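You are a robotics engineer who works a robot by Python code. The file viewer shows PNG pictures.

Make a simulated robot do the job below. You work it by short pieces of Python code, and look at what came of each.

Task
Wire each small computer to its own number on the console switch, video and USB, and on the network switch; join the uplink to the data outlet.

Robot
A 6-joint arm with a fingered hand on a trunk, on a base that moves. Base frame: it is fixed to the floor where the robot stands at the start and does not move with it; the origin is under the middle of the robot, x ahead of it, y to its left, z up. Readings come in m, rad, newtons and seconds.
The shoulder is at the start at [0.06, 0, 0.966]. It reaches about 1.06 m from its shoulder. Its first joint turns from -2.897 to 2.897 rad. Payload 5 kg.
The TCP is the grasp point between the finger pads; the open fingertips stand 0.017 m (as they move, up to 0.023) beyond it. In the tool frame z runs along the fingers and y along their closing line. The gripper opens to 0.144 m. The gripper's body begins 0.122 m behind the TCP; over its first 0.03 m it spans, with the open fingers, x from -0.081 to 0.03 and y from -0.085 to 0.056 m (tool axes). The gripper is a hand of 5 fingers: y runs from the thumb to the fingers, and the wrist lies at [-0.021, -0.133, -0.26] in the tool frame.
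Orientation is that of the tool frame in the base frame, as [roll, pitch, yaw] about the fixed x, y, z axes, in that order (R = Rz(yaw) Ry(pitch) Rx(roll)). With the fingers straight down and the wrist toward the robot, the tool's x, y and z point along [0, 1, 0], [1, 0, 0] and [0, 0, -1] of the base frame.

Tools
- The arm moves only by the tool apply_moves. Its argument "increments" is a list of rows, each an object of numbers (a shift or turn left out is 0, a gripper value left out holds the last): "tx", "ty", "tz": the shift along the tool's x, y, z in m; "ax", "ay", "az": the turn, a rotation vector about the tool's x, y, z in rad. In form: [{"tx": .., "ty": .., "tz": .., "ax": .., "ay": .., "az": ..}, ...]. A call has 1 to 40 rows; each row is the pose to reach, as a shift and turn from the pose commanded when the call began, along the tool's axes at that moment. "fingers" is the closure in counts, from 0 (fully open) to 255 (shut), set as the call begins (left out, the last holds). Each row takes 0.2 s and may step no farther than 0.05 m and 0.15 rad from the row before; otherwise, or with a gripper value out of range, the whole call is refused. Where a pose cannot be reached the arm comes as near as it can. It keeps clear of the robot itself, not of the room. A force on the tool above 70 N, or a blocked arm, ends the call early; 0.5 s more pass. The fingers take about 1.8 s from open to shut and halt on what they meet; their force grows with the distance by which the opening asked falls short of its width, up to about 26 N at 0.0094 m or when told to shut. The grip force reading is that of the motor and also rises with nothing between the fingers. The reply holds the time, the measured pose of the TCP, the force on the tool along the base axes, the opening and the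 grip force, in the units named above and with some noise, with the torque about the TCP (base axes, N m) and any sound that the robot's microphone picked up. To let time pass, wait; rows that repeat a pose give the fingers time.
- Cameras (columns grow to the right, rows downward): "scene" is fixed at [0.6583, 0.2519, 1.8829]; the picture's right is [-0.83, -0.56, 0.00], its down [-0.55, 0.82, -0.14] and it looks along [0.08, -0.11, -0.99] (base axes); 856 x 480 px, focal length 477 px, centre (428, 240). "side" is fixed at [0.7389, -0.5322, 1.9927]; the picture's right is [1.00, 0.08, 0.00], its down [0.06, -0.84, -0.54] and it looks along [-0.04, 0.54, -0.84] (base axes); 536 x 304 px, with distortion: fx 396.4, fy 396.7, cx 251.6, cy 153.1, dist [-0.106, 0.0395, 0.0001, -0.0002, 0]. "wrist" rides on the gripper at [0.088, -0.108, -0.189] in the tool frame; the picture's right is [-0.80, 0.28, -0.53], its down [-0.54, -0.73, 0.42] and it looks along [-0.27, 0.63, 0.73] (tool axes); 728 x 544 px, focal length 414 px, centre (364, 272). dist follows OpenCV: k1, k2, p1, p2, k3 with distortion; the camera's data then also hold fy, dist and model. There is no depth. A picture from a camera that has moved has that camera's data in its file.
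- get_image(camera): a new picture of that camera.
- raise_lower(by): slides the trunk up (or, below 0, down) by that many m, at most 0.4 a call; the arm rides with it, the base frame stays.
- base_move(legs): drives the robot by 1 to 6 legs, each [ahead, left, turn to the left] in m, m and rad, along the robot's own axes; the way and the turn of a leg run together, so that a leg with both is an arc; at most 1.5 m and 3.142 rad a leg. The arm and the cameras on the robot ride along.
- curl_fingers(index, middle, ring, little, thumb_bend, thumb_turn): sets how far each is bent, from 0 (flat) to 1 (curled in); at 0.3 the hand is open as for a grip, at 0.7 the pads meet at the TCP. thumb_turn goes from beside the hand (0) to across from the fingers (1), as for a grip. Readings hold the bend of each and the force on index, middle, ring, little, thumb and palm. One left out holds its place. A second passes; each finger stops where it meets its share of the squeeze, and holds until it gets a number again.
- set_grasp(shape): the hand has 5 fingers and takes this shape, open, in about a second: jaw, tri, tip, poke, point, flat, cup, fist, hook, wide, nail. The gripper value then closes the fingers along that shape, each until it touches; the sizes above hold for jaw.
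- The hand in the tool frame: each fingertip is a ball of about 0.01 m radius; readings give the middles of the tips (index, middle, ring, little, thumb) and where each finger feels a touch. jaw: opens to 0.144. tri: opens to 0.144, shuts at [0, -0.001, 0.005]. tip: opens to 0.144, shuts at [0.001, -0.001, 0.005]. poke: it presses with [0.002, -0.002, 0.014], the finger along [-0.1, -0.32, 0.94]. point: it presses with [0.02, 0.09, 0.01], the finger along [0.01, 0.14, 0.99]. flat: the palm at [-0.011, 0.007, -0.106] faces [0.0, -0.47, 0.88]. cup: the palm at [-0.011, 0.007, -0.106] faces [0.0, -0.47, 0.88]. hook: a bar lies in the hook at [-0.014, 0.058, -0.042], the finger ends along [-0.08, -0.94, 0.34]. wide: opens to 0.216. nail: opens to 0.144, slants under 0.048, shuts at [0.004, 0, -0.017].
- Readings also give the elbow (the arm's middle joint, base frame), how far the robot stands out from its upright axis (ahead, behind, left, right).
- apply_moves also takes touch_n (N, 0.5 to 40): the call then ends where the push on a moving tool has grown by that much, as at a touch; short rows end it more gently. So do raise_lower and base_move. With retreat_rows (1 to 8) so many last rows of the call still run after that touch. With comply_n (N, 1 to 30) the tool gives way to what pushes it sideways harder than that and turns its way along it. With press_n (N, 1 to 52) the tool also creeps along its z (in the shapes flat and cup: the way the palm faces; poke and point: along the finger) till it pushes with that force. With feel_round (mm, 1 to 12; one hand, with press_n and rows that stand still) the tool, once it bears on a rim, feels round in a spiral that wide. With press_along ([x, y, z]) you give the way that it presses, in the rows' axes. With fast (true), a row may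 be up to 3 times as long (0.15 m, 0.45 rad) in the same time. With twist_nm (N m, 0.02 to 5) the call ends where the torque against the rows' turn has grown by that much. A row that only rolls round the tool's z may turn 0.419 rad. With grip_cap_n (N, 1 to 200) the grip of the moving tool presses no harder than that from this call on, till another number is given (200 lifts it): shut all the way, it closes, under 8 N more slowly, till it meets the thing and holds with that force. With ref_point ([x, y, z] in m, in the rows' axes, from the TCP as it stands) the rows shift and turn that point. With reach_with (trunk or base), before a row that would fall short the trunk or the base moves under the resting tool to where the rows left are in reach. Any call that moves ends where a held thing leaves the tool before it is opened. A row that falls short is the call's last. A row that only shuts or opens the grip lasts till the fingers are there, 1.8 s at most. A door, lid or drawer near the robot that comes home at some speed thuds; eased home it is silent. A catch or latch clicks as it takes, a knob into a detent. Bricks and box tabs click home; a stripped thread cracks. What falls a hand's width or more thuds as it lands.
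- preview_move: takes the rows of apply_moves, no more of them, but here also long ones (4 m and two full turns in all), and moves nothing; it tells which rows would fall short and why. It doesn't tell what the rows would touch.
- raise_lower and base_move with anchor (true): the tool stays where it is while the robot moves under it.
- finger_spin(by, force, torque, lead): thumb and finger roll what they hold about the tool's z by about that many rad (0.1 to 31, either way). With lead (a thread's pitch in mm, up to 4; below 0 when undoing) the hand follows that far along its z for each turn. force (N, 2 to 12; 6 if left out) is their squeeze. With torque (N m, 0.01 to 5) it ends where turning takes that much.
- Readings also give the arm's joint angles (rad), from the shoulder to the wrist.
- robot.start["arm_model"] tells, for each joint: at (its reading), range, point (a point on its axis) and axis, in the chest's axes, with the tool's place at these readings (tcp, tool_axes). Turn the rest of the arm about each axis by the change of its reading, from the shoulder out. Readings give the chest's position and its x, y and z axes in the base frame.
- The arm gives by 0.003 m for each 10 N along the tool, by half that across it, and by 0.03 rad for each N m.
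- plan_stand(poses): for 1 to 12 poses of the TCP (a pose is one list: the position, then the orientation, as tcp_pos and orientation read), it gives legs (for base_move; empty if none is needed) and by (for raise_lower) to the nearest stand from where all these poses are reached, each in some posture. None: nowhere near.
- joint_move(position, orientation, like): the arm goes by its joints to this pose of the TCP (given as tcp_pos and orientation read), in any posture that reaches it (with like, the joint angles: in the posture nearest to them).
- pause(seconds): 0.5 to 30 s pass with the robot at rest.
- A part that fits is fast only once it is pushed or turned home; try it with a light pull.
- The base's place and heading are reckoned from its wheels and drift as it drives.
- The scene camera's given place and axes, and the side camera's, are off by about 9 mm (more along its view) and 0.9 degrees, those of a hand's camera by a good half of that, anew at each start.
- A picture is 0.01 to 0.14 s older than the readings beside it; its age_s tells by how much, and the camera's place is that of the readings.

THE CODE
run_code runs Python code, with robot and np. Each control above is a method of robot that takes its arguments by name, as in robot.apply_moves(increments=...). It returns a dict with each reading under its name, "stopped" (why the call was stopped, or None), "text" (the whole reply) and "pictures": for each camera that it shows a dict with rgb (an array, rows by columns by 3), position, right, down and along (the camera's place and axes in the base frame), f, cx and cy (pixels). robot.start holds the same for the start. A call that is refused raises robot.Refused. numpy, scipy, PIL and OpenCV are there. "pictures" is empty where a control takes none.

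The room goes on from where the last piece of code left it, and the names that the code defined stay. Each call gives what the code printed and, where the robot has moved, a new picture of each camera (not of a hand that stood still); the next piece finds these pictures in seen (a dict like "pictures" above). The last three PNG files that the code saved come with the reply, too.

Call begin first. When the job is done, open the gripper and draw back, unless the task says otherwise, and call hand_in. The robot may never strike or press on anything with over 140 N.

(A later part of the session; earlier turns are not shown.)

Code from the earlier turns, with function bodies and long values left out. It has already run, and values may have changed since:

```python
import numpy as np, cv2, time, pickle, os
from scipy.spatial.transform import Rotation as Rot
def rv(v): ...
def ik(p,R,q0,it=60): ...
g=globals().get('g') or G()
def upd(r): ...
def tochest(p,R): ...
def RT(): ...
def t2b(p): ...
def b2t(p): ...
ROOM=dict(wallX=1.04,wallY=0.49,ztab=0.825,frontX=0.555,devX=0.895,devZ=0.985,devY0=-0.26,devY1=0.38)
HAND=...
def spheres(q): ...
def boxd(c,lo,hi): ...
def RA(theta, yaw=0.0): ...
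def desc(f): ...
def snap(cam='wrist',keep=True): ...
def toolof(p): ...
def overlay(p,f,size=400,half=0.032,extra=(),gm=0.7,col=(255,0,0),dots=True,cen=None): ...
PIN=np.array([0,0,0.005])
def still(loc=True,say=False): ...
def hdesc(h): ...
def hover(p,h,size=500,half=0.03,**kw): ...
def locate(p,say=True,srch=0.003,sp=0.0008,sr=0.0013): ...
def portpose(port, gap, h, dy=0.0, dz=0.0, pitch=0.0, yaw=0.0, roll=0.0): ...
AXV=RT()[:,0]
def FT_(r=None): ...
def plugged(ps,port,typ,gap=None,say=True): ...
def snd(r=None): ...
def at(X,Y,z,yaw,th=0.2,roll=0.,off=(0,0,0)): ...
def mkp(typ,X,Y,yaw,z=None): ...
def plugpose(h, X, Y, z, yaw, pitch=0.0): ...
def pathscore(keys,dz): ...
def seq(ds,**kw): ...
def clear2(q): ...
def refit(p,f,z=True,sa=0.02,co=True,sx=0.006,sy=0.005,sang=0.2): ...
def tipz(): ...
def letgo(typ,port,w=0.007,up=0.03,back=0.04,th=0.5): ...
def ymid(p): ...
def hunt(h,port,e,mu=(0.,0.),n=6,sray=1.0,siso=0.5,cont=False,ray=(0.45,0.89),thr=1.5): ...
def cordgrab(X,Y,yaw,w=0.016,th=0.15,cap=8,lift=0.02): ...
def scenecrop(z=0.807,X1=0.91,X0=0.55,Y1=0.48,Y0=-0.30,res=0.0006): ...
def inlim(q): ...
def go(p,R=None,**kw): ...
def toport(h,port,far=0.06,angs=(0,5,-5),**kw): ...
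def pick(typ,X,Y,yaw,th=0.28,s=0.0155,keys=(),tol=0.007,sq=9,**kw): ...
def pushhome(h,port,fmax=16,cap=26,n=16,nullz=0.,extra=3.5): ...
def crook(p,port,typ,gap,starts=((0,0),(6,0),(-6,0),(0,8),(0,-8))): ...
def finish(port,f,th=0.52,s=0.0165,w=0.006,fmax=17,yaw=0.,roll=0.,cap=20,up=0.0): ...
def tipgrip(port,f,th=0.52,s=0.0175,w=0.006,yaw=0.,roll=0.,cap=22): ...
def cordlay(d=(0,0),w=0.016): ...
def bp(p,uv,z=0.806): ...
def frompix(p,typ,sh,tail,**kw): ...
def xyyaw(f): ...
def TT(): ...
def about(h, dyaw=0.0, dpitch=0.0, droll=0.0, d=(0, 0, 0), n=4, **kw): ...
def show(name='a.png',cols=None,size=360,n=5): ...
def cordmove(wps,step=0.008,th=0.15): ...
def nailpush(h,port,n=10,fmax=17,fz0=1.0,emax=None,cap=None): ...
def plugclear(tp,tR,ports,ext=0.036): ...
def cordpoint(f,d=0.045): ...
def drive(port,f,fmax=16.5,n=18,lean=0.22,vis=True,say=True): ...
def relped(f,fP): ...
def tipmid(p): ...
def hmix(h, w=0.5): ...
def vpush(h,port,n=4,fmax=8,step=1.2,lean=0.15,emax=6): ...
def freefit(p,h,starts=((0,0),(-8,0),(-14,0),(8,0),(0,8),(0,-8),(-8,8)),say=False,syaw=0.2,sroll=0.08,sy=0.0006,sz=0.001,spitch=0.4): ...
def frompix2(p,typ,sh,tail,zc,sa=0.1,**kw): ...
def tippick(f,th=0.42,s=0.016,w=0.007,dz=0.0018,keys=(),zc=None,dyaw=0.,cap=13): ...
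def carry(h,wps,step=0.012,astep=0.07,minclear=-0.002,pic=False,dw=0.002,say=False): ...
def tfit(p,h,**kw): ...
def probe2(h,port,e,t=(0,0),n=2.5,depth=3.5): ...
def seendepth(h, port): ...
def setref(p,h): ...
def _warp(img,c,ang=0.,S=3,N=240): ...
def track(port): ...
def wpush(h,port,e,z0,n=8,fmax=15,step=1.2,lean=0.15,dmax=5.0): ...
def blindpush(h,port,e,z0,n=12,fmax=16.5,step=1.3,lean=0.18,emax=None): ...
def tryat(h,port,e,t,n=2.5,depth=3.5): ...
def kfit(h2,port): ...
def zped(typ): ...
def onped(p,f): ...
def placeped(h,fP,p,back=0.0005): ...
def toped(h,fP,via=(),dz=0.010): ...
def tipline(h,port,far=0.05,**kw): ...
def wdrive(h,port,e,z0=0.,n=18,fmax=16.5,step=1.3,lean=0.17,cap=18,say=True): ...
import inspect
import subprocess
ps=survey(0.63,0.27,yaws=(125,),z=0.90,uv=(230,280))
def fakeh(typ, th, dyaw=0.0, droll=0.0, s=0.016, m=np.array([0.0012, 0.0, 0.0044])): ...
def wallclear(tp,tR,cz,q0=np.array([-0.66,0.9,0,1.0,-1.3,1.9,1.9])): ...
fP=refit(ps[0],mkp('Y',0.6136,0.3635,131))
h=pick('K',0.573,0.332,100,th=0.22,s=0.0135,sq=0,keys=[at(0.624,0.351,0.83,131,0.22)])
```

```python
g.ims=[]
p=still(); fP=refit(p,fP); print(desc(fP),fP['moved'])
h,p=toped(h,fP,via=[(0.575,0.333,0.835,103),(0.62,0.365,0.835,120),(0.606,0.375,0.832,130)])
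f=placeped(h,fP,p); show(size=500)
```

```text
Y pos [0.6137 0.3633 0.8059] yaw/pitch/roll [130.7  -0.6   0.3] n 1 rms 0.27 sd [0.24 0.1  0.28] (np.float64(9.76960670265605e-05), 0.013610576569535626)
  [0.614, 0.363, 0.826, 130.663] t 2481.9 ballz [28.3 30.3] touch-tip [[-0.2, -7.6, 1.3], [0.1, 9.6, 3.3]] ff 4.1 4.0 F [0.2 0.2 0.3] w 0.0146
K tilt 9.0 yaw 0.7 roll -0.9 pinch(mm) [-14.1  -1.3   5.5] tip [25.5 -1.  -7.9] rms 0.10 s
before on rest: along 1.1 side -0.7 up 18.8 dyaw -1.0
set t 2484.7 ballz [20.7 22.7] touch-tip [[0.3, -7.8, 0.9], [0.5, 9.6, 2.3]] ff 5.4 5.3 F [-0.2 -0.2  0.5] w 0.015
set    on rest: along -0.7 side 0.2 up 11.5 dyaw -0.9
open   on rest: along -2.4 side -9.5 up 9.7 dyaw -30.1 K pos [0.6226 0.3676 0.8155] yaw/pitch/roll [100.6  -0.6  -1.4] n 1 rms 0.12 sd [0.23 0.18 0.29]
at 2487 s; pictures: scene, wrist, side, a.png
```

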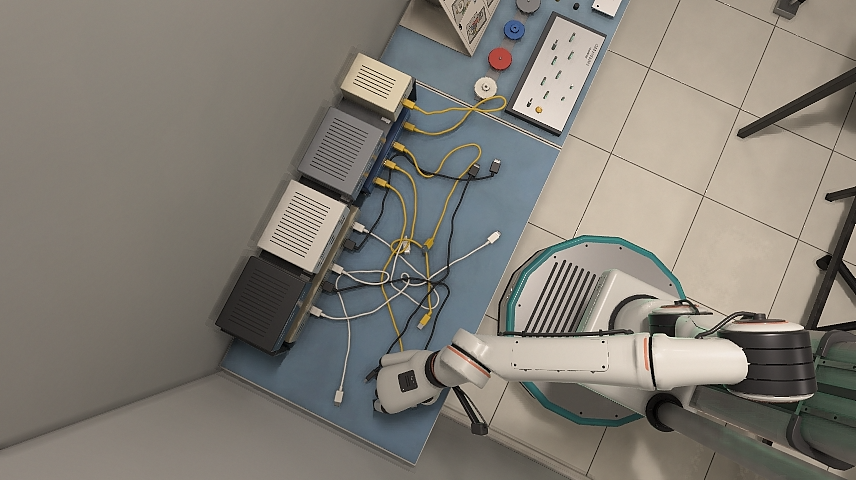

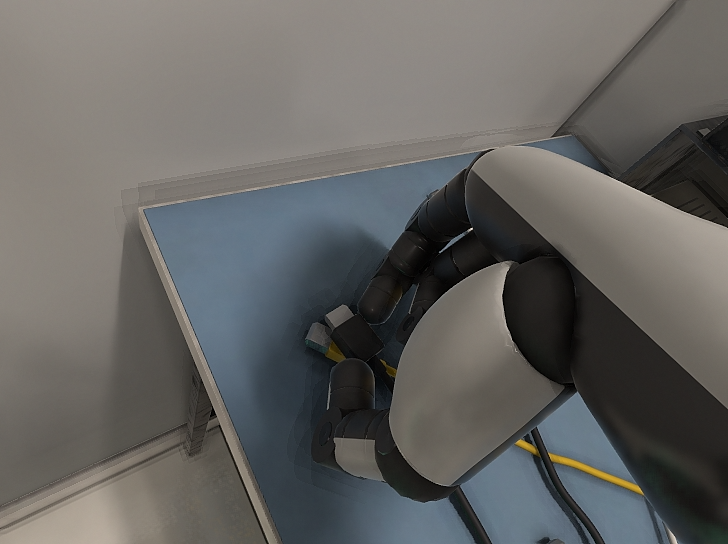

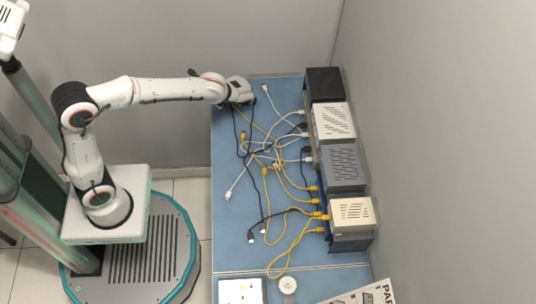

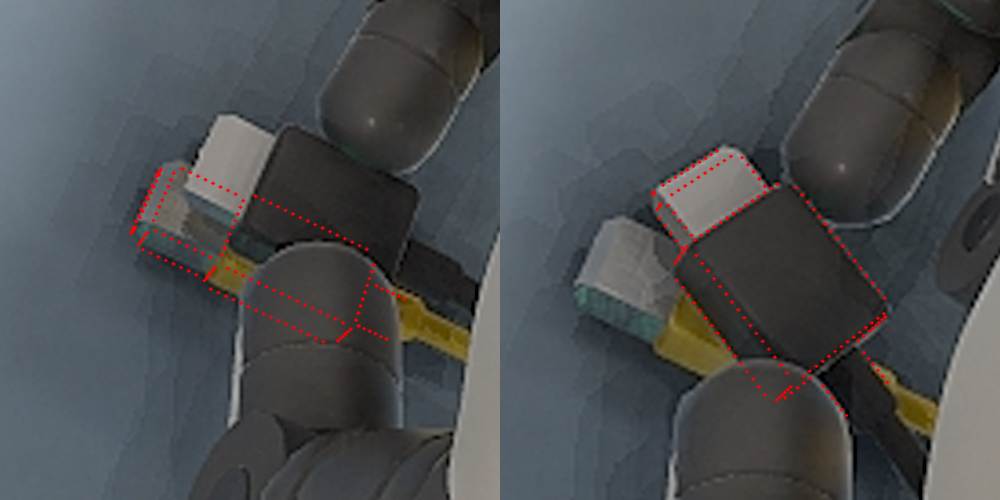

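```python
print(subprocess.run("grep -h -A12 'def grab(' lib*.py | tail -13 | cut -c1-220; grep -h -A5 'def onped(' lib*.py | tail -6; grep -h -A5 'def graspose(' lib*.py | tail -6",shell=True,capture_output=True,text=True).stdout)
g.ims=[]
p=still(); a,A=toolof(p); pin=a+A@PIN; c=f['pos']-f['R'][:,0]*0.0135
print(b2t(pin),b2t(c))
Rz=rv([0,0,np.radians(-29)]); R1=Rz@g.R; d=(c-pin)*[1,1,0]
go(g.p+g.R@PIN+d-R1@PIN,R1,step=0.002,astep=0.04,minclear=-0.02,say=False)
p=still(); f=onped(p,f); fP=refit(p,fP); print(relped(f,fP),desc(f),desc(fP),tipz()); g.ims.append(overlay(p,f,500,0.035)); show(size=500)
```

```text
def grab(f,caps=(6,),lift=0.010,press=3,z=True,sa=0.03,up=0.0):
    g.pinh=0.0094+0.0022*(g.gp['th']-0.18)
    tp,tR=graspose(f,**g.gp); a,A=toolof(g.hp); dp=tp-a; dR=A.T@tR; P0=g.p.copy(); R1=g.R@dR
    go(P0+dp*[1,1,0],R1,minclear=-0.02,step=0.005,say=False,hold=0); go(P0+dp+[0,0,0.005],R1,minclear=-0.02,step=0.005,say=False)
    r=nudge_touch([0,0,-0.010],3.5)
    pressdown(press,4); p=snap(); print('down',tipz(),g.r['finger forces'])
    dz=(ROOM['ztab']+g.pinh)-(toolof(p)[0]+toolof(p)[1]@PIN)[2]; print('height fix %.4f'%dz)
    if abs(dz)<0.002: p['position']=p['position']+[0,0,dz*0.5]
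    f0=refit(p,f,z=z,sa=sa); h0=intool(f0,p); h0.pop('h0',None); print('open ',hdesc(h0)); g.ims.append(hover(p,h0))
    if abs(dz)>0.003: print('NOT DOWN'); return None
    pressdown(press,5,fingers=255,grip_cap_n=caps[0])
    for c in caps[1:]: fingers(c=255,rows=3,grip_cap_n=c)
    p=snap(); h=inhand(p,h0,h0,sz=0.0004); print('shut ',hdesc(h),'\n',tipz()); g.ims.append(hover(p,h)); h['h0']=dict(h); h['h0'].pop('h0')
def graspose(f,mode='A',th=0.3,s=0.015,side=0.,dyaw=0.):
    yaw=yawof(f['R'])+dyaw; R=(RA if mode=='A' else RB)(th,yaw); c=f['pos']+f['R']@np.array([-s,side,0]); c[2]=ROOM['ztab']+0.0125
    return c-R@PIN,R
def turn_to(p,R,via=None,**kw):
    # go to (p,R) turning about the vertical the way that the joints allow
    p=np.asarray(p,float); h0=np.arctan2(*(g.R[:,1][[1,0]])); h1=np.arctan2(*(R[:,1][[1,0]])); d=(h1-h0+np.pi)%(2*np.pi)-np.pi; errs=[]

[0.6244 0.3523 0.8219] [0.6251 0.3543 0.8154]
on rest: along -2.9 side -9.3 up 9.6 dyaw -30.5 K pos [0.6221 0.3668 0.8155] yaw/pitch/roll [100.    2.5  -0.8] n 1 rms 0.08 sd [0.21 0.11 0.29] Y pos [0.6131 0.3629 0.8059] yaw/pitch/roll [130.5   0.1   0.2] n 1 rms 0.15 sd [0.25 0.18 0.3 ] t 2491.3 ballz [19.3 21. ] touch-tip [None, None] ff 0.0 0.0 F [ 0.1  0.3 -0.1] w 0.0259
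at 2491 s; pictures: scene, wrist, side, a.png
```

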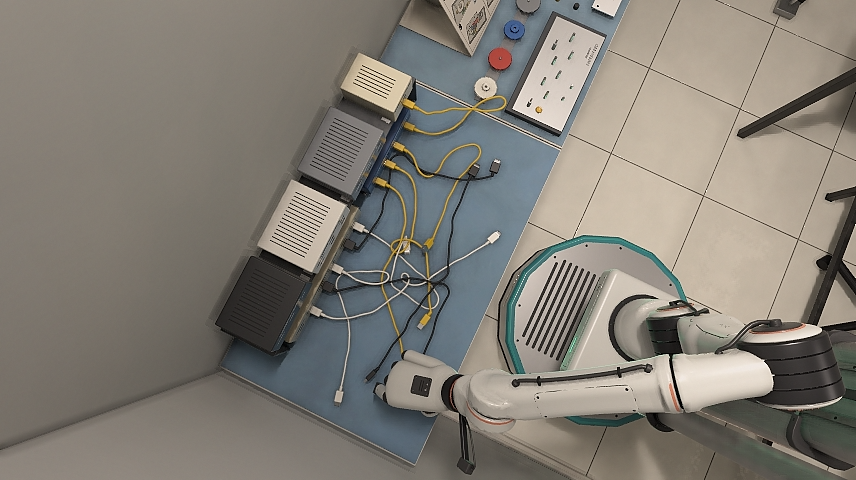

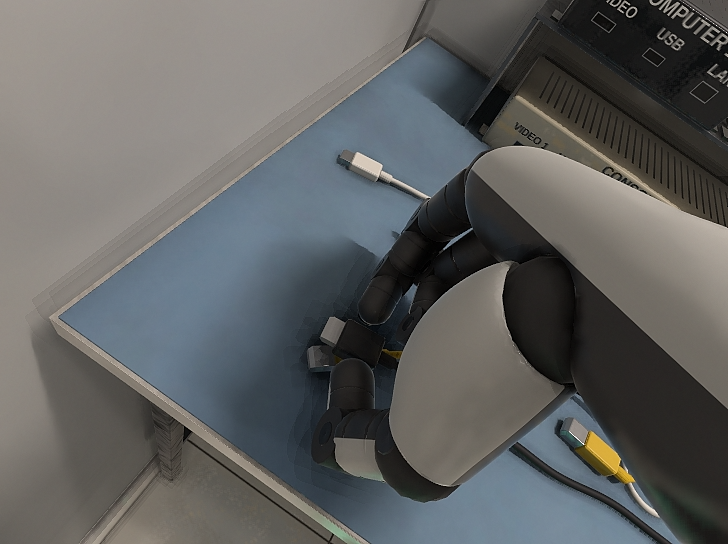

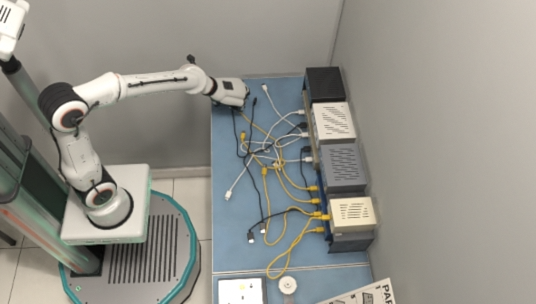

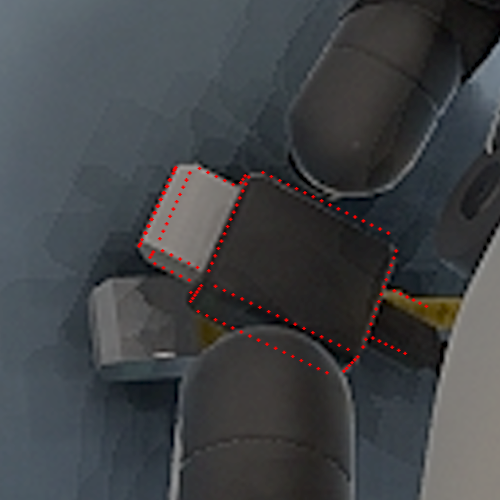

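```python
g.ims=[]
h=tippick(f,th=0.52,s=0.016,dz=0.0008,zc=zped('K'),dyaw=0.13,cap=14); show(size=450)
```

```text
hover K pos [0.6227 0.3674 0.8155] yaw/pitch/roll [98.4 -1.3 -0.3] n 1 rms 0.08 sd [0.23 0.21 0.29] moved 0.0008 0.07
  pinch err [ 0.7 -1.6  1.8] t 2502.4 ballz [17.5 17.4] touch-tip [None, None] ff 0.0 0.0 F [-0.2  0.1  0.1] w 0.0234
  pinch err [ 0.9 -0.3 -0. ] t 2503.6 ballz [15.9 15.8] touch-tip [None, None] ff 0.0 0.0 F [-0.  -0.   0.4] w 0.0234
open  K tilt 28.5 yaw 7.5 roll -0.9 pinch(mm) [-15.7  -1.2   1.6] tip [21.1  2.1 18.3] rms 0.07 sd [0.18 0.2  0.29 1.73 1.61 0.94]
  shut t 2505.4 ballz [16.2 17.3] touch-tip [[1.6, -7.4, -0.2], [-1.0, 9.1, 1.0]] ff 3.9 3.9 F [ 0.  -0.2 -0.3] w 0.0157
  up   t 2506.7 ballz [23.3 24.4] touch-tip [[1.4, -7.5, -0.4], [-0.4, 8.5, 0.2]] ff 3.9 3.9 F [ 0.4 -0.4 -1.2] w 0.0157
held  K tilt 26.8 yaw 3.2 roll -1.0 pinch(mm) [-15.9   1.    1.1] tip [21.8  2.5 17.2] rms 0.07 sd [0.26 0.3  0.46 1.78 1.43 1.06] t 2508.1 ballz [24.6 23.5] touch-tip [[0.2, -8.7, 1.5], [0.0, 8.5, -0.3]] ff 12.9 12.9 F [ 0.   0.3 -0.3] w 0.0163 [0.0019, 0.0182, 0.0047] [-0.0004, -0.0184, 0.0046]
   pinch in plug [-15.4   0.8   1.7]
at 2508 s; pictures: scene, wrist, side, a.png
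```

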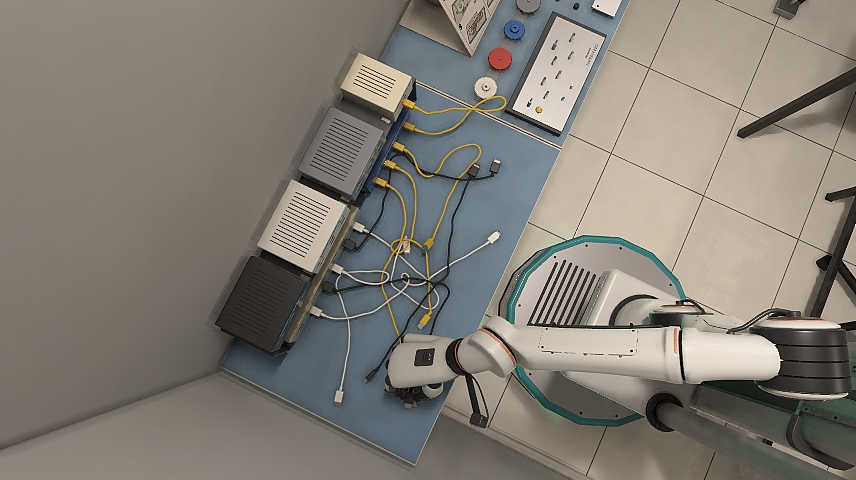

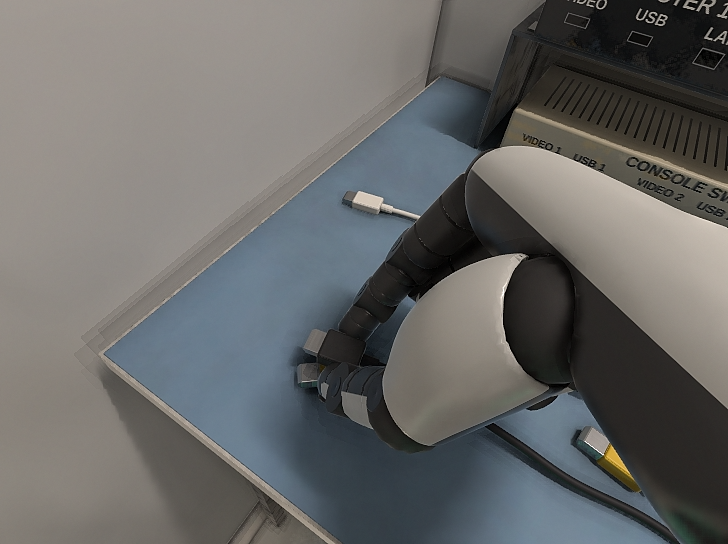

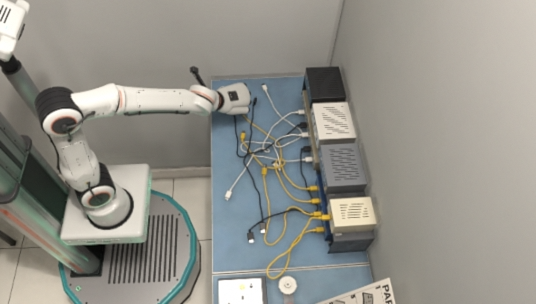

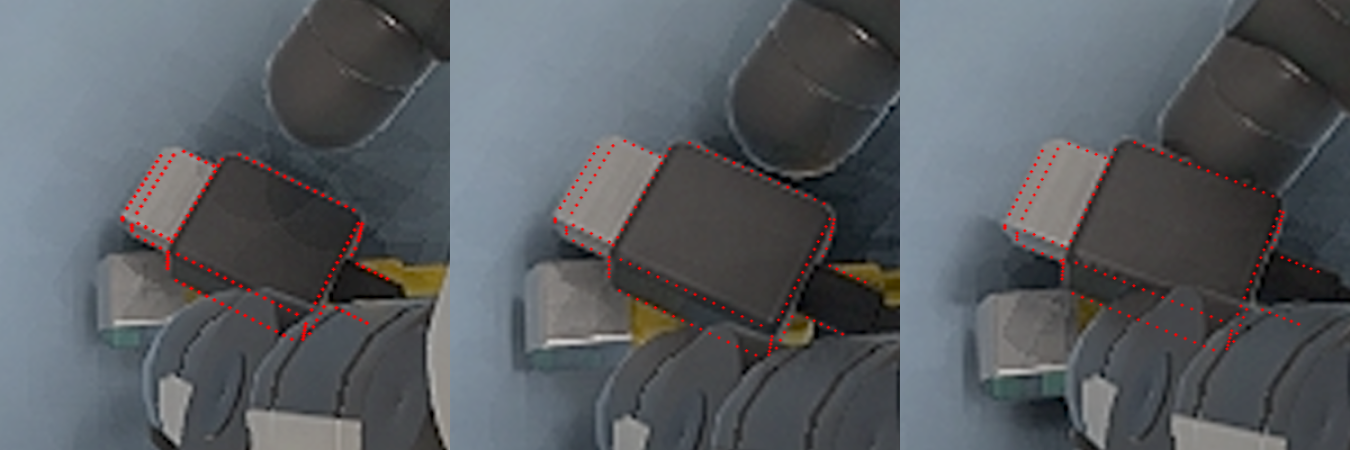

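```python
for yw,ro in ((0,0),(0.03,0),(0,0.03),(0.03,0.03)):
    tp,tR=portpose('V1',-0.012,h,yaw=yw,roll=ro); print(yw,ro,[wallclear(tp,tR,cz) for cz in (0.87,1.0)])
print(plugclear(tp,tR,['U1']))
upd(robot.pause(seconds=5)); p=still(); h1=tfit(p,h); print(hdesc(h1),tipz())
```

```text
0 0 [(0.0, 0.64, 0.67, 0.0036, 'j6', 0.0113), (0.0, 0.83, 0.86, 0.0036, 'j6', 0.0113)]
0.03 0 [(0.0, 0.7, 0.73, 0.0087, 'j6', 0.0099), (0.0, 0.88, 0.91, 0.0087, 'j6', 0.0099)]
0 0.03 [(0.0, 0.67, 0.71, 0.0105, 'j6', 0.0113), (0.0, 0.86, 0.9, 0.0105, 'j6', 0.0113)]
0.03 0.03 [(0.0, 0.73, 0.77, 0.0157, 'j6', 0.0098), (0.0, 0.9, 0.94, 0.0157, 'j6', 0.0098)]
(0.0, 0.74, (np.float64(0.0098), 'hand(0.007, 0.046, -0.046)', 'dev'), {'U1': (np.float64(0.0022), 'hand(0.003, 0.031, -0.016)')})
K tilt 25.6 yaw 4.5 roll -0.8 pinch(mm) [-16.3   0.7   0.4] tip [22.7  2.7 16.4] rms 0.07 sd [0.3  0.34 0.49 1.47 1.84 1.02] t 2513.6 ballz [24.9 24.3] touch-tip [[0.4, -7.1, 0.9], [-0.3, 7.8, -0.8]] ff 12.8 12.9 F [ 0.1  0.1 -0.1] w 0.0163
at 2514 s; pictures: scene, wrist, side
```

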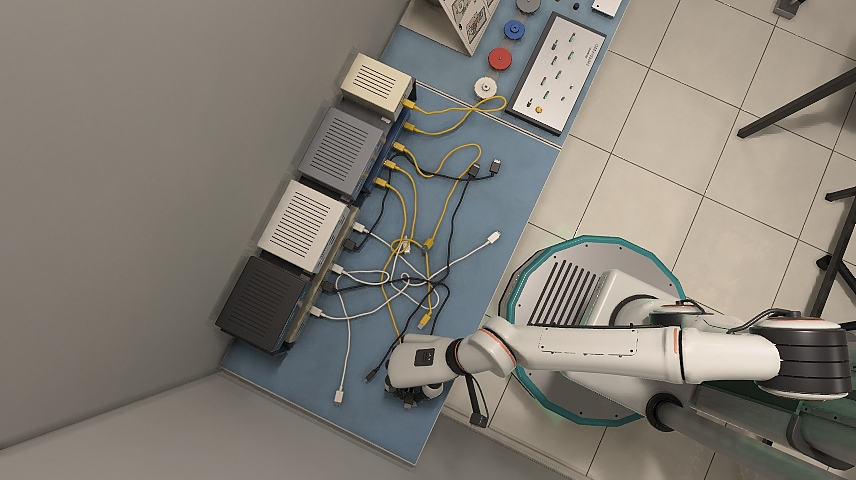

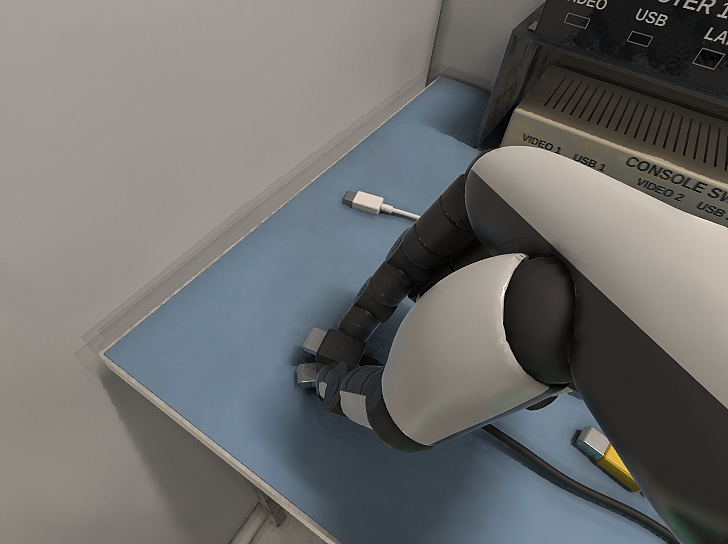

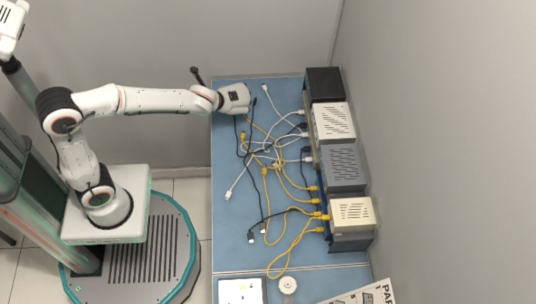

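```python
g.ims=[]
h['h0']=dict(h); h['h0'].pop('h0',None)
wps=[(0.625,0.35,0.88,98),(0.68,0.30,0.93,70),(0.77,0.29,0.92,30),(0.82,0.305,0.86,8),(0.835,0.318,0.83,3)]
keys=[plugpose(h,*w) for w in wps]+[portpose('V1',-0.012,h,yaw=0.015,roll=0.015)]
print([(z,round(pathscore(keys,z-g.cp[2]),2)) for z in (0.82,0.87,0.92,0.97)])
h=carry(h,wps,minclear=0.004); print(g.lost)
p=still(); h1=tfit(p,h); print(hdesc(h1)); g.ims.append(hover(p,h1)); show(size=450)
```

```text
[(0.82, np.float64(0.1)), (0.87, np.float64(0.27)), (0.92, np.float64(0.25)), (0.97, np.float64(0.11))]
  [0.835, 0.318, 0.83, 3.0] t 2522.8 ballz [28.1 29.1] touch-tip [[-0.2, -7.3, 0.2], [-0.4, 7.7, -0.1]] ff 13.0 13.0 F [-0.7 -0.7  0.1] w 0.0162
False
K tilt 26.4 yaw 2.9 roll 0.9 pinch(mm) [-16.    1.3   0.8] tip [22.1  2.5 16.9] rms 0.26 sd [0.17 0.22 0.34 1.03 0.94 0.56]
at 2523 s; pictures: scene, wrist, side, a.png
```

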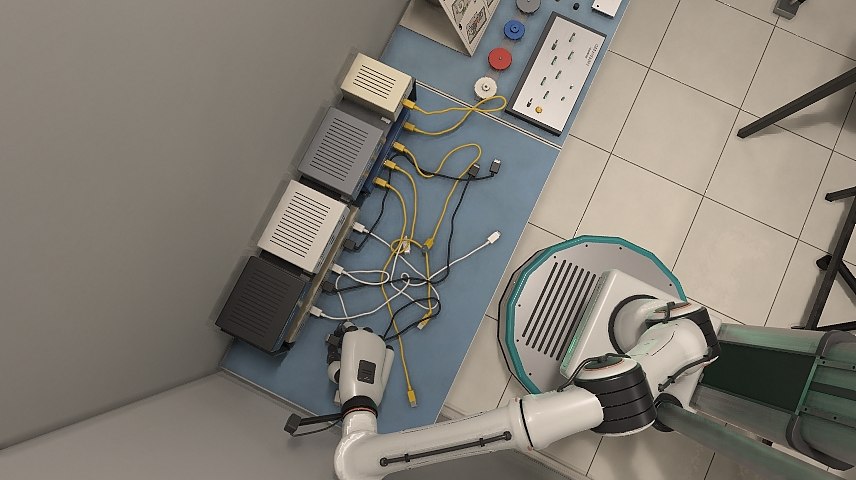

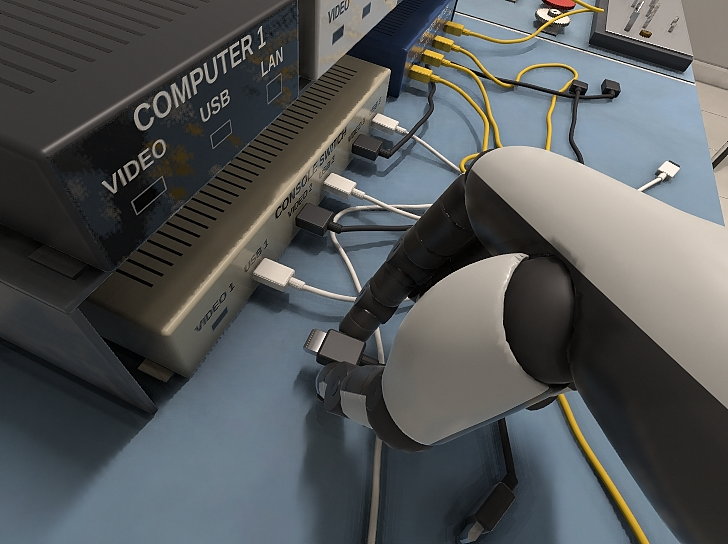

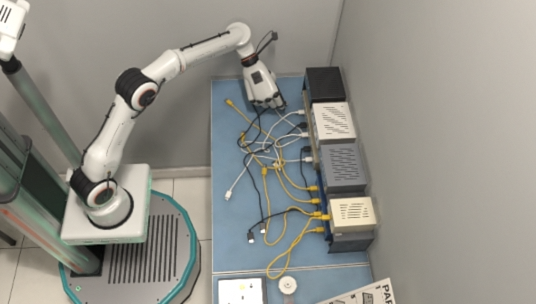

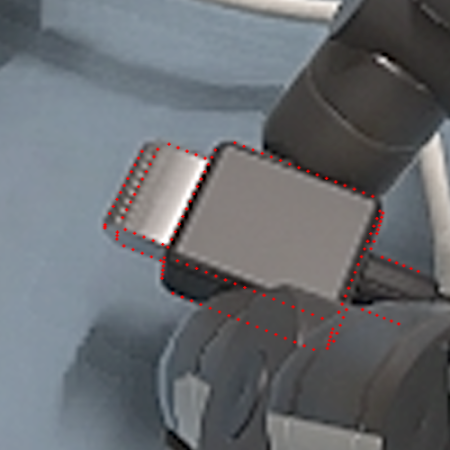

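```python
port='V1'
h1['h0']=h['h0']; hm=hmix(h1,0.85)
for hh in (h,hm,h1): print(wallclear(*portpose('V1',-0.012,hh,yaw=0.015,roll=0.015),g.cp[2]))
g.ims=[]
hm,e=tipline(h,port,far=0.04,yaw=0.015,roll=0.015)
print('wall now',wallclear(g.p,g.R,g.cp[2]))
e,e2=tryat(hm,port,e,(0,0)); show(size=450)
```

```text
(0.0, 0.68, 0.72, 0.0097, 'j6', 0.0106)
(0.0, 0.67, 0.71, 0.0082, 'j6', 0.0108)
(0.0, 0.61, 0.65, 0.0011, 'j6', 0.0106)
far  K tilt 26.9 yaw 1.1 roll 0.5 pinch(mm) [-15.4   1.1   0.7] tip [21.6  1.6 16.8] rms 0.28 dR 2.6
line K tilt 26.8 yaw 3.0 roll -0.8 pinch(mm) [-15.7   0.7   1.2] tip [21.6  2.  17.3] rms 0.2 [-14.4   0.2   0.2] [ 0.6 -0.1  0.8] t 2528.0 ballz [20.1 21.5] touch-tip [[-0.8, -7.5, 0.3], [-0.3, 8.2, 0.3]] ff 13.0 12.8 F [ 0.3 -0.2 -0. ] w 0.0162
  near [-4.8  1.4  0.9] [ 1.1 -0.1  0.8] (22, 1.85, array([-0.7,  0.1,  0.7,  2.3, -2.1, -0.3]))
  near [-4.3  0.9 -0.4] [ 1.1 -0.1  0.8] (23, 1.97, array([-0.8, -0.1,  0. ,  1.5, -1.9, -0.9]))
  near [-3.  -0.3 -0.2] [ 1.1 -0.1  0.8] (21, 2.06, array([-1. , -0.3,  0.4,  1.3, -2.6, -0.6]))
wall now (0.0, 0.79, 0.82, 0.0097, 'j6', 0.0252)
  try (0, 0) stop [ 1.6 -0.1 -0.5] F [-2.3 -0.3 -1.1] Ty 0.02 ff 13.2 w 0.0162 
    on [ 2.2 -0.8 -0.3] F [-4.4 -1.  -1.4] Ty 0.04 ff 13.6 w 0.0162 
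     seen [ 1.8  0.1 -0.7] turn -2.0 match 0.92 [ 0.03  0.04 -0.02]
at 2536 s; pictures: scene, wrist, side, a.png
```

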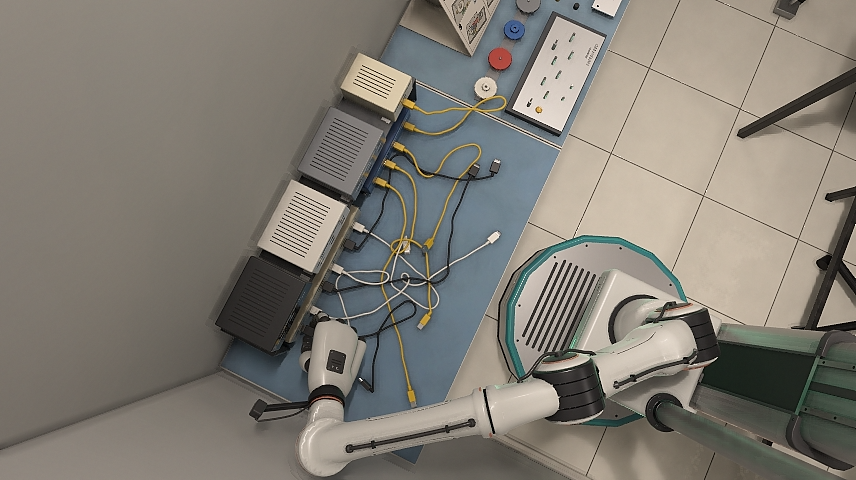

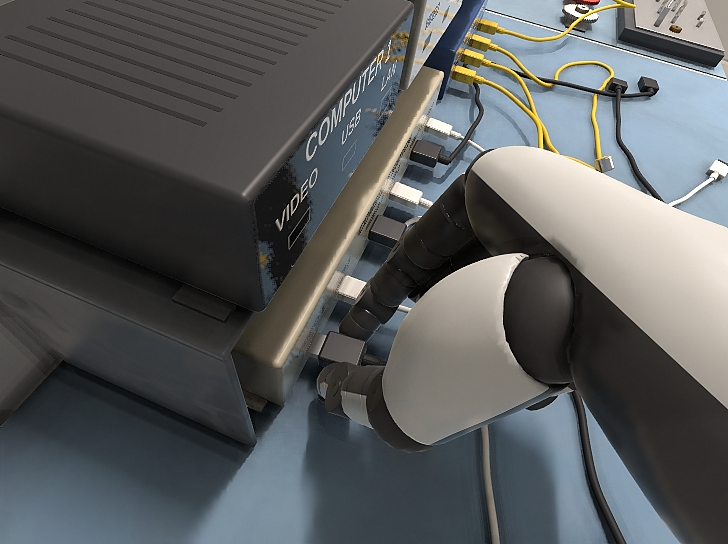

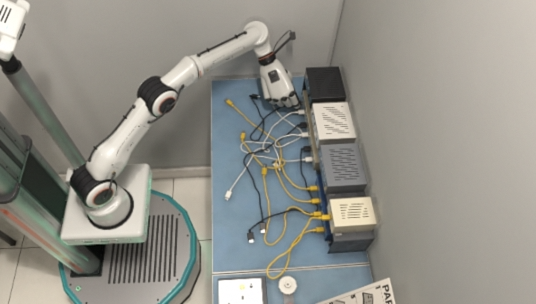

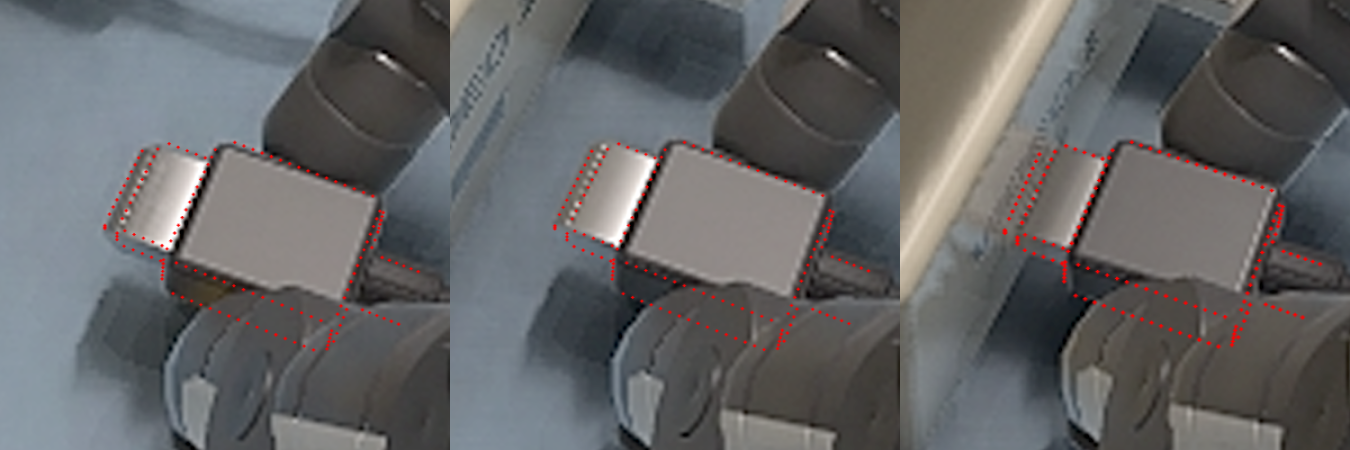

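```python
g.ims=[]
e,e2=wdrive(hm,port,e,z0=-0.2,lean=0.12); print(wallclear(g.p,g.R,g.cp[2])); show(size=400)
```

```text
push [ 2.4 -0.4 -0.5] F [-5.  -1.4 -0.8] ff 13.8 w 0.0162 | seen [ 1.6  0.  -0.7] turn -1 m 0.95 
  push [ 3.1 -1.  -0.6] F [-6.9 -1.9 -0.4] ff 14.4 w 0.0162 | seen [ 2.  -0.1 -1.1] turn -3 m 0.94 
  push [ 3.6 -1.4 -0.3] F [-8.2 -2.1 -0.5] ff 14.2 w 0.0162 | seen [ 1.9 -0.  -1.1] turn -5 m 0.94 
  push [ 5.2 -1.9 -0.1] F [-8.2 -1.7 -0.1] ff 12.9 w 0.0148 | seen [ 3.5 -0.8 -0.9] turn -4 m 0.92 
  push [ 5.7 -1.8 -0.2] F [-10.7  -2.1   0.2] ff 13.0 w 0.0147 | seen [ 3.8 -0.6 -1. ] turn -4 m 0.93 
  push [ 6.4 -2.   0.2] F [-13.5  -2.8  -0.3] ff 17.8 w 0.0146 | seen [ 4.3 -0.6 -0.7] turn -5 m 0.89 
  push [ 7.  -2.2  0.1] F [-14.   -2.6  -0.2] ff 17.4 w 0.0146 | seen [ 4.6 -0.6 -1. ] turn -6 m 0.90 
  push [ 8.1 -2.5 -0.2] F [-16.8  -2.   -0. ] ff 17.1 w 0.0146 | seen [ 5.4 -0.6 -1.4] turn -7 m 0.91 
  push [10.6 -3.1 -0.3] F [-14.3  -0.8  -0.4] ff 16.7 w 0.0148 | seen [ 6.4 -0.7 -1.9] turn -8 m 0.93 
  push [10.9 -3.  -0.3] F [-15.6  -1.8   0.3] ff 17.5 w 0.0149 | seen [ 6.3 -1.1 -1.7] turn -7 m 0.92 
  push [11.9 -3.  -0.1] F [-17.6  -1.6   1.1] ff 17.0 w 0.0147 | seen [ 6.1 -0.9 -1.7] turn -8 m 0.92 
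  push [12.9 -2.2  0.2] F [-17.4  -2.4  -0.3] ff 17.5 w 0.0149 | seen [ 6.2 -0.5 -1.4] turn -8 m 0.91 
  push [13.6 -2.5  0.2] F [-18.3  -2.    0.1] ff 17.4 w 0.0146 | seen [ 6.2  0.3 -2. ] turn -10 m 0.81 
t 2549.0 ballz [19.4 18.5] touch-tip [[-1.2, -8.0, 0.8], [0.9, 8.2, -0.6]] ff 17.4 18.2 F [-18.3  -2.    0.1] w 0.0146
(0.0, 0.66, 0.69, 0.0104, 'j6', 0.0087)
at 2549 s; pictures: scene, wrist, side, a.png
```

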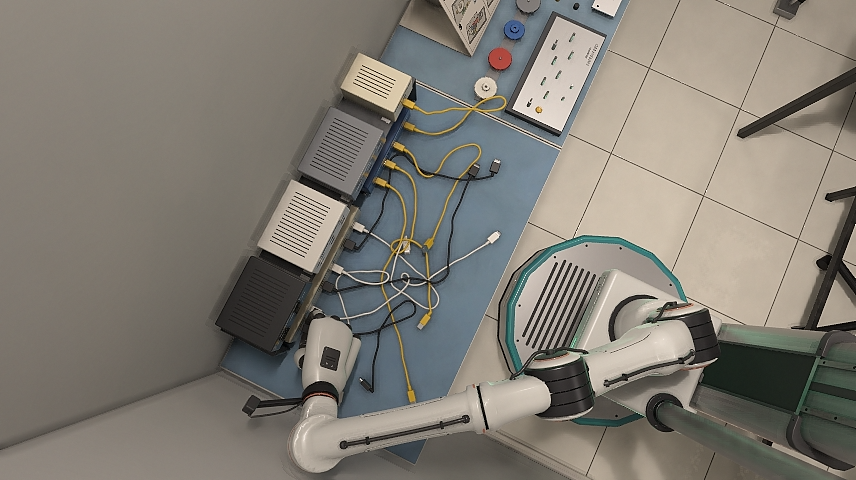

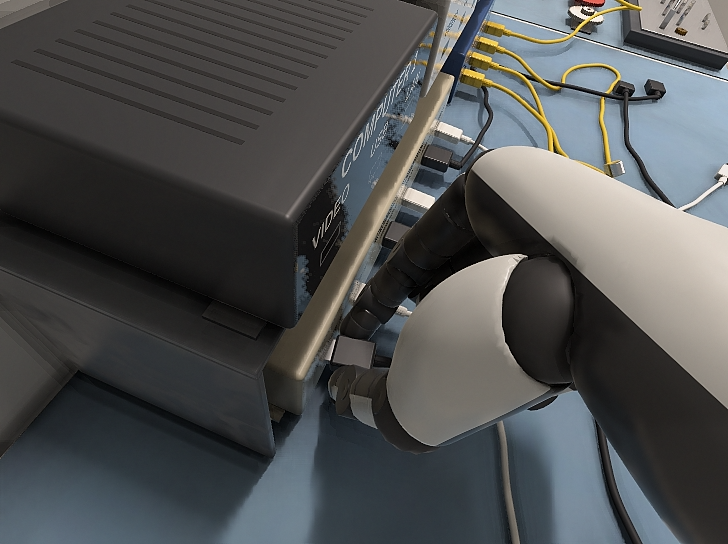

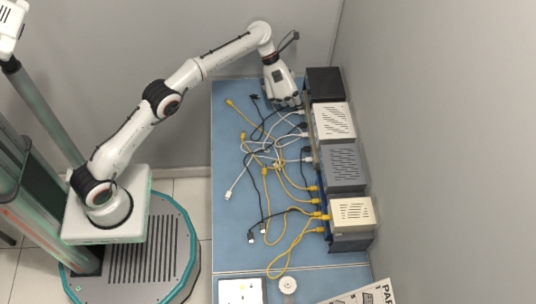

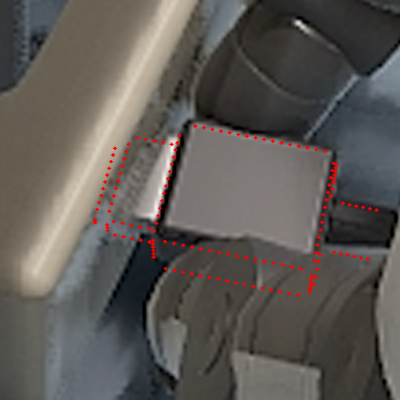

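```python
g.ims=[]
letgo('K','V1',w=0.007)
tp,tR=at(0.845,0.325,0.8194+0.034,10,th=0.5); print(wallclear(tp,tR,g.cp[2])); go(tp,tR,step=0.01,minclear=0.0,say=False); p=still()
f=plugged(p,'V1','K'); plugged(p,'U1','W'); g.ims.append(overlay(p,f,500,0.035)); show(size=500)
print(subprocess.run("grep -h -A14 'def tipgrip(' lib*.py | tail -15",shell=True,capture_output=True,text=True).stdout)
```

```text
(0.0, 1.04, 1.07, 0.02, 'j6', 0.0491)
V1 gap 2.8 mm off [-0.6  0. ] ypr [ 5.3 -0.6  0.8] rms 0.20
U1 gap -0.1 mm off [-0.1  0.1] ypr [ 0.9 -0.1  0.8] rms 0.16
at 2556 s; pictures: scene, wrist, side, a.png
```

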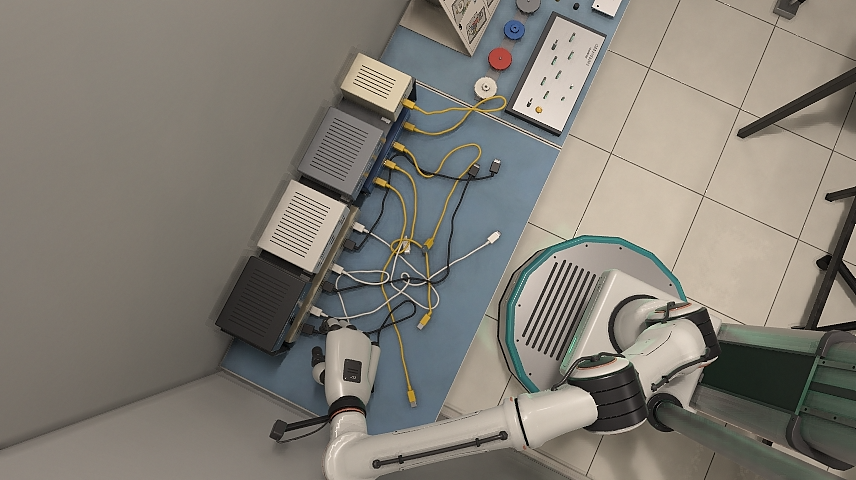

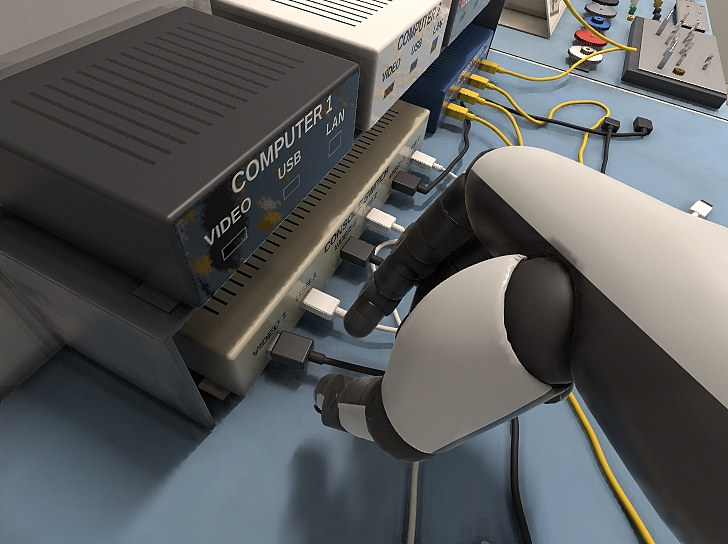

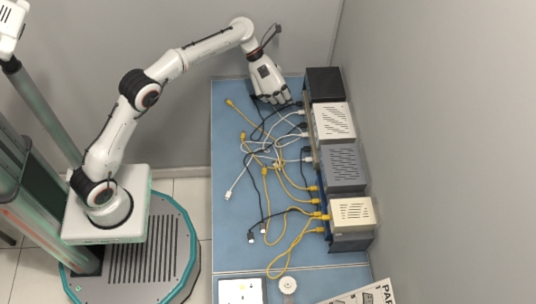

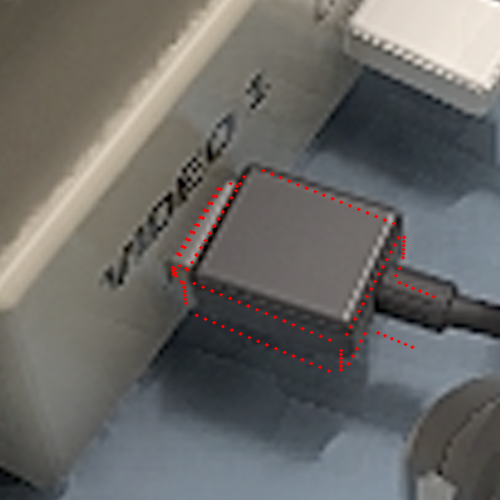

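```python
g.ims=[]
R=rv(AXV*0.035)@RA(0.54,0.085); c=np.array([0.9-0.0175+0.005,0.3251+0.001,0.8194]); tp=t2b(c)-R@np.array([0,-0.0005,0.005]); print(wallclear(tp,R,g.cp[2]),plugclear(tp,R,['U1']))
f=tipgrip('V1',f,th=0.54,yaw=0.085,roll=0.035,cap=20); print(wallclear(g.p,g.R,g.cp[2]))
drive('V1',f,lean=0.27,n=9); print(wallclear(g.p,g.R,g.cp[2])); show(size=450)
```

```text
(0.0, 0.85, 0.89, 0.0133, 'j6', 0.0128) (0.0, 0.85, (np.float64(0.0128), 'hand(0.007, 0.046, -0.046)', 'dev'), {'U1': (np.float64(0.0011), 'hand(0.003, 0.031, -0.016)')})
  pinch err [0.4 0.9 0.3] F [0.3 0.8 1.9] [2.7, 0.0, 0.0, 0.1, 0.0, 0.0]
  pinch err [-0.2  0.7  0.4] F [0.5 2.8 1.6] [3.2, 0.0, 0.0, 0.0, 0.0, 0.0]
V1 gap 2.9 mm off [-0.9  0.2] ypr [7.9 2.4 3.3] rms 0.11
  shut t 2566.7 ballz [15.7 19.4] touch-tip [[0.8, -7.6, 0.5], [1.1, 8.5, 1.3]] ff 17.5 17.1 F [-0.5 -0.7  0.1] w 0.0156
(0.0, 0.92, 0.95, 0.0171, 'j6', 0.0211)
  push [0. 0. 0.] [-3.3 -1.2 -0. ] Tz -0.02 18.0 gap 2.8 ypr [7. 2. 3.] 
  push [ 0.4 -0.1 -0.1] [-5.7 -1.8  0.1] Tz -0.06 18.3 gap 2.9 ypr [8. 2. 4.] 
  push [ 0.9 -0.  -0.1] [-8.7 -1.6  0.2] Tz -0.06 18.1 gap 2.9 ypr [8. 2. 3.] 
  push [ 1.4 -0.5 -0.6] [-10.8  -1.2  -0.1] Tz -0.08 18.1 gap 2.6 ypr [8. 2. 4.] 
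  push [ 1.5  0.5 -0.4] [-14.5  -4.1   0.2] Tz -0.09 20.4 gap 2.6 ypr [7. 1. 3.] 
  push [ 2.4  1.3 -0.6] [-16.   -5.9   0.3] Tz -0.12 21.5 gap 2.1 ypr [7. 0. 4.] 
  push [4.3 1.1 0. ] [-16.1  -3.9   0. ] Tz -0.14 20.1 gap 0.8 ypr [5. 5. 4.] 
  push [4.1 1.6 0.2] [-16.9  -2.4   0.4] Tz -0.14 20.0 gap 1.8 ypr [6. 0. 3.] 
  push [3.9 1.4 0.2] [-15.9   0.2   0.6] Tz -0.08 18.2 gap 2.2 ypr [7. 1. 3.] 
(0.0, 0.86, 0.9, 0.0152, 'j6', 0.0171)
at 2575 s; pictures: scene, wrist, side, a.png
```

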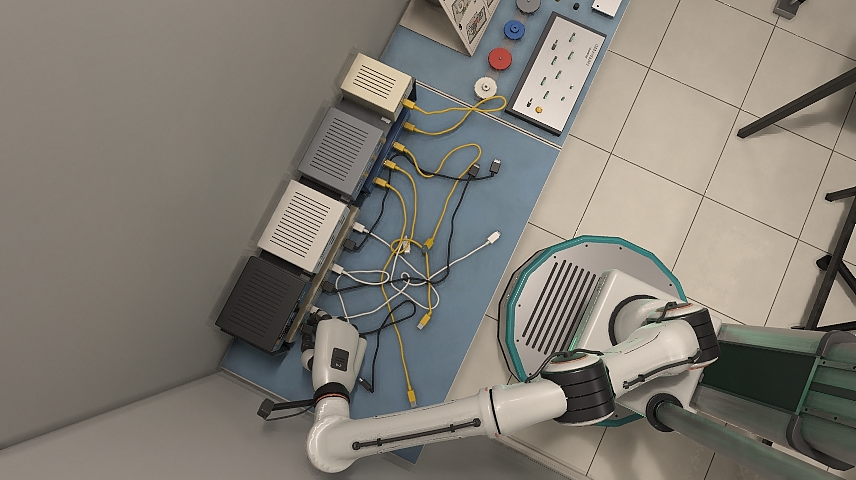

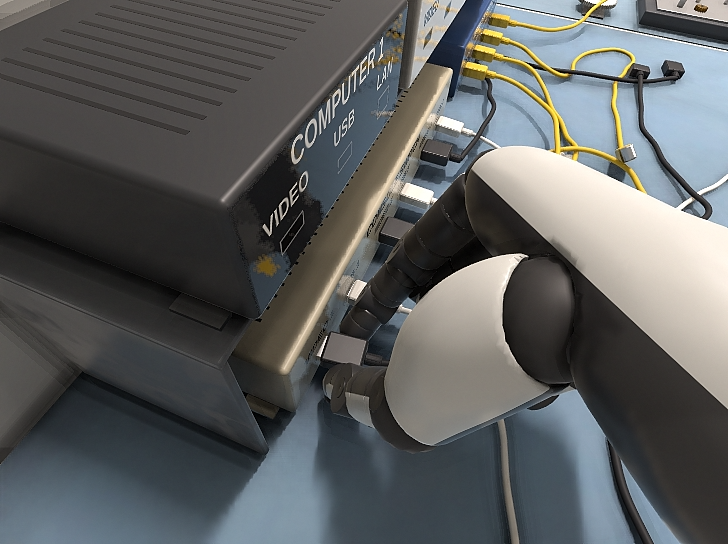

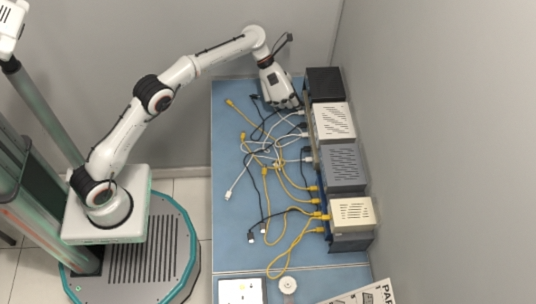

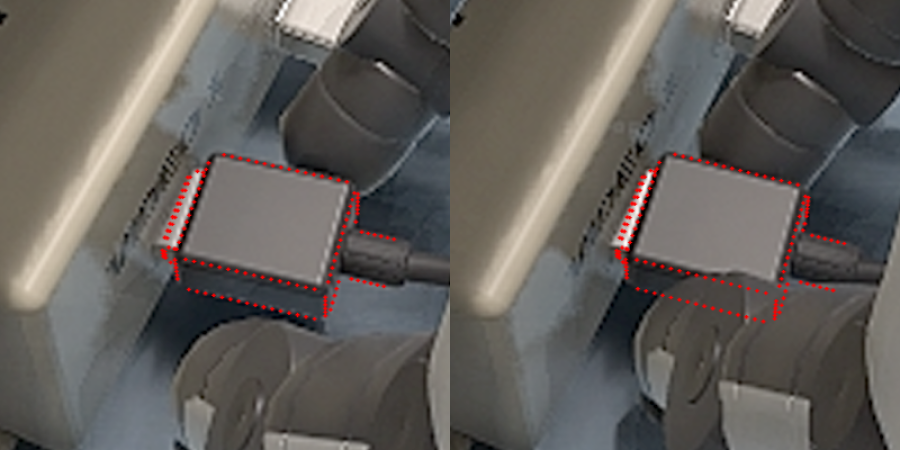

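```python
g.ims=[]
def look(port,f):
    p=snap(keep=False); locate(p,say=False); g.lastp=p; f=plugged(p,port,f['typ'],gap=f['gap'],say=False); f['ypr']=Rot.from_matrix(RT().T@f['R']).as_euler('ZYX',degrees=True)
    print('   gap %.1f ypr'%(f['gap']*1000),f['ypr'].round(0),'F',FT_().round(1),'Tz %.2f'%TT()[2],g.r['finger forces'][0],g.r['finger forces'][4],snd() or ''); return f
f=g.f
seq([(-2,0,0)]*3); seq([(-2,0,0)]*4); f=look('V1',f)
for k in range(7):
    seq([(0,0.9,0)]*4); f=look('V1',f)
    if f['ypr'][0]<1.5 or FT_()[1]<-7.5: break
print(wallclear(g.p,g.R,g.cp[2])); g.ims.append(overlay(g.lastp,f,500,0.035)); show(size=500)
```

```text
gap 1.8 ypr [7. 2. 4.] F [-8.5  1.4 -0.1] Tz 0.03 17.9 20.2 
   gap 1.8 ypr [6. 1. 4.] F [-7.7 -0.3 -0.3] Tz -0.03 19.2 19.2 
   gap 1.7 ypr [6. 1. 3.] F [-9.6 -2.7 -0.1] Tz -0.03 20.0 18.4 
   gap 1.9 ypr [5. 1. 4.] F [-9.9 -4.3  0.3] Tz -0.06 21.3 18.1 
   gap 1.7 ypr [4. 2. 4.] F [-10.   -4.8   0.2] Tz -0.11 21.7 17.9 
   gap 1.4 ypr [3. 2. 4.] F [-9.6 -5.2 -0.1] Tz -0.10 22.1 17.5 
   gap 1.0 ypr [1. 0. 3.] F [-10.4  -5.1   0.4] Tz -0.15 21.9 17.6 ['heard: snap']
(0.0, 0.85, 0.89, 0.0125, 'j6', 0.018)
at 2582 s; pictures: scene, wrist, side, a.png
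```

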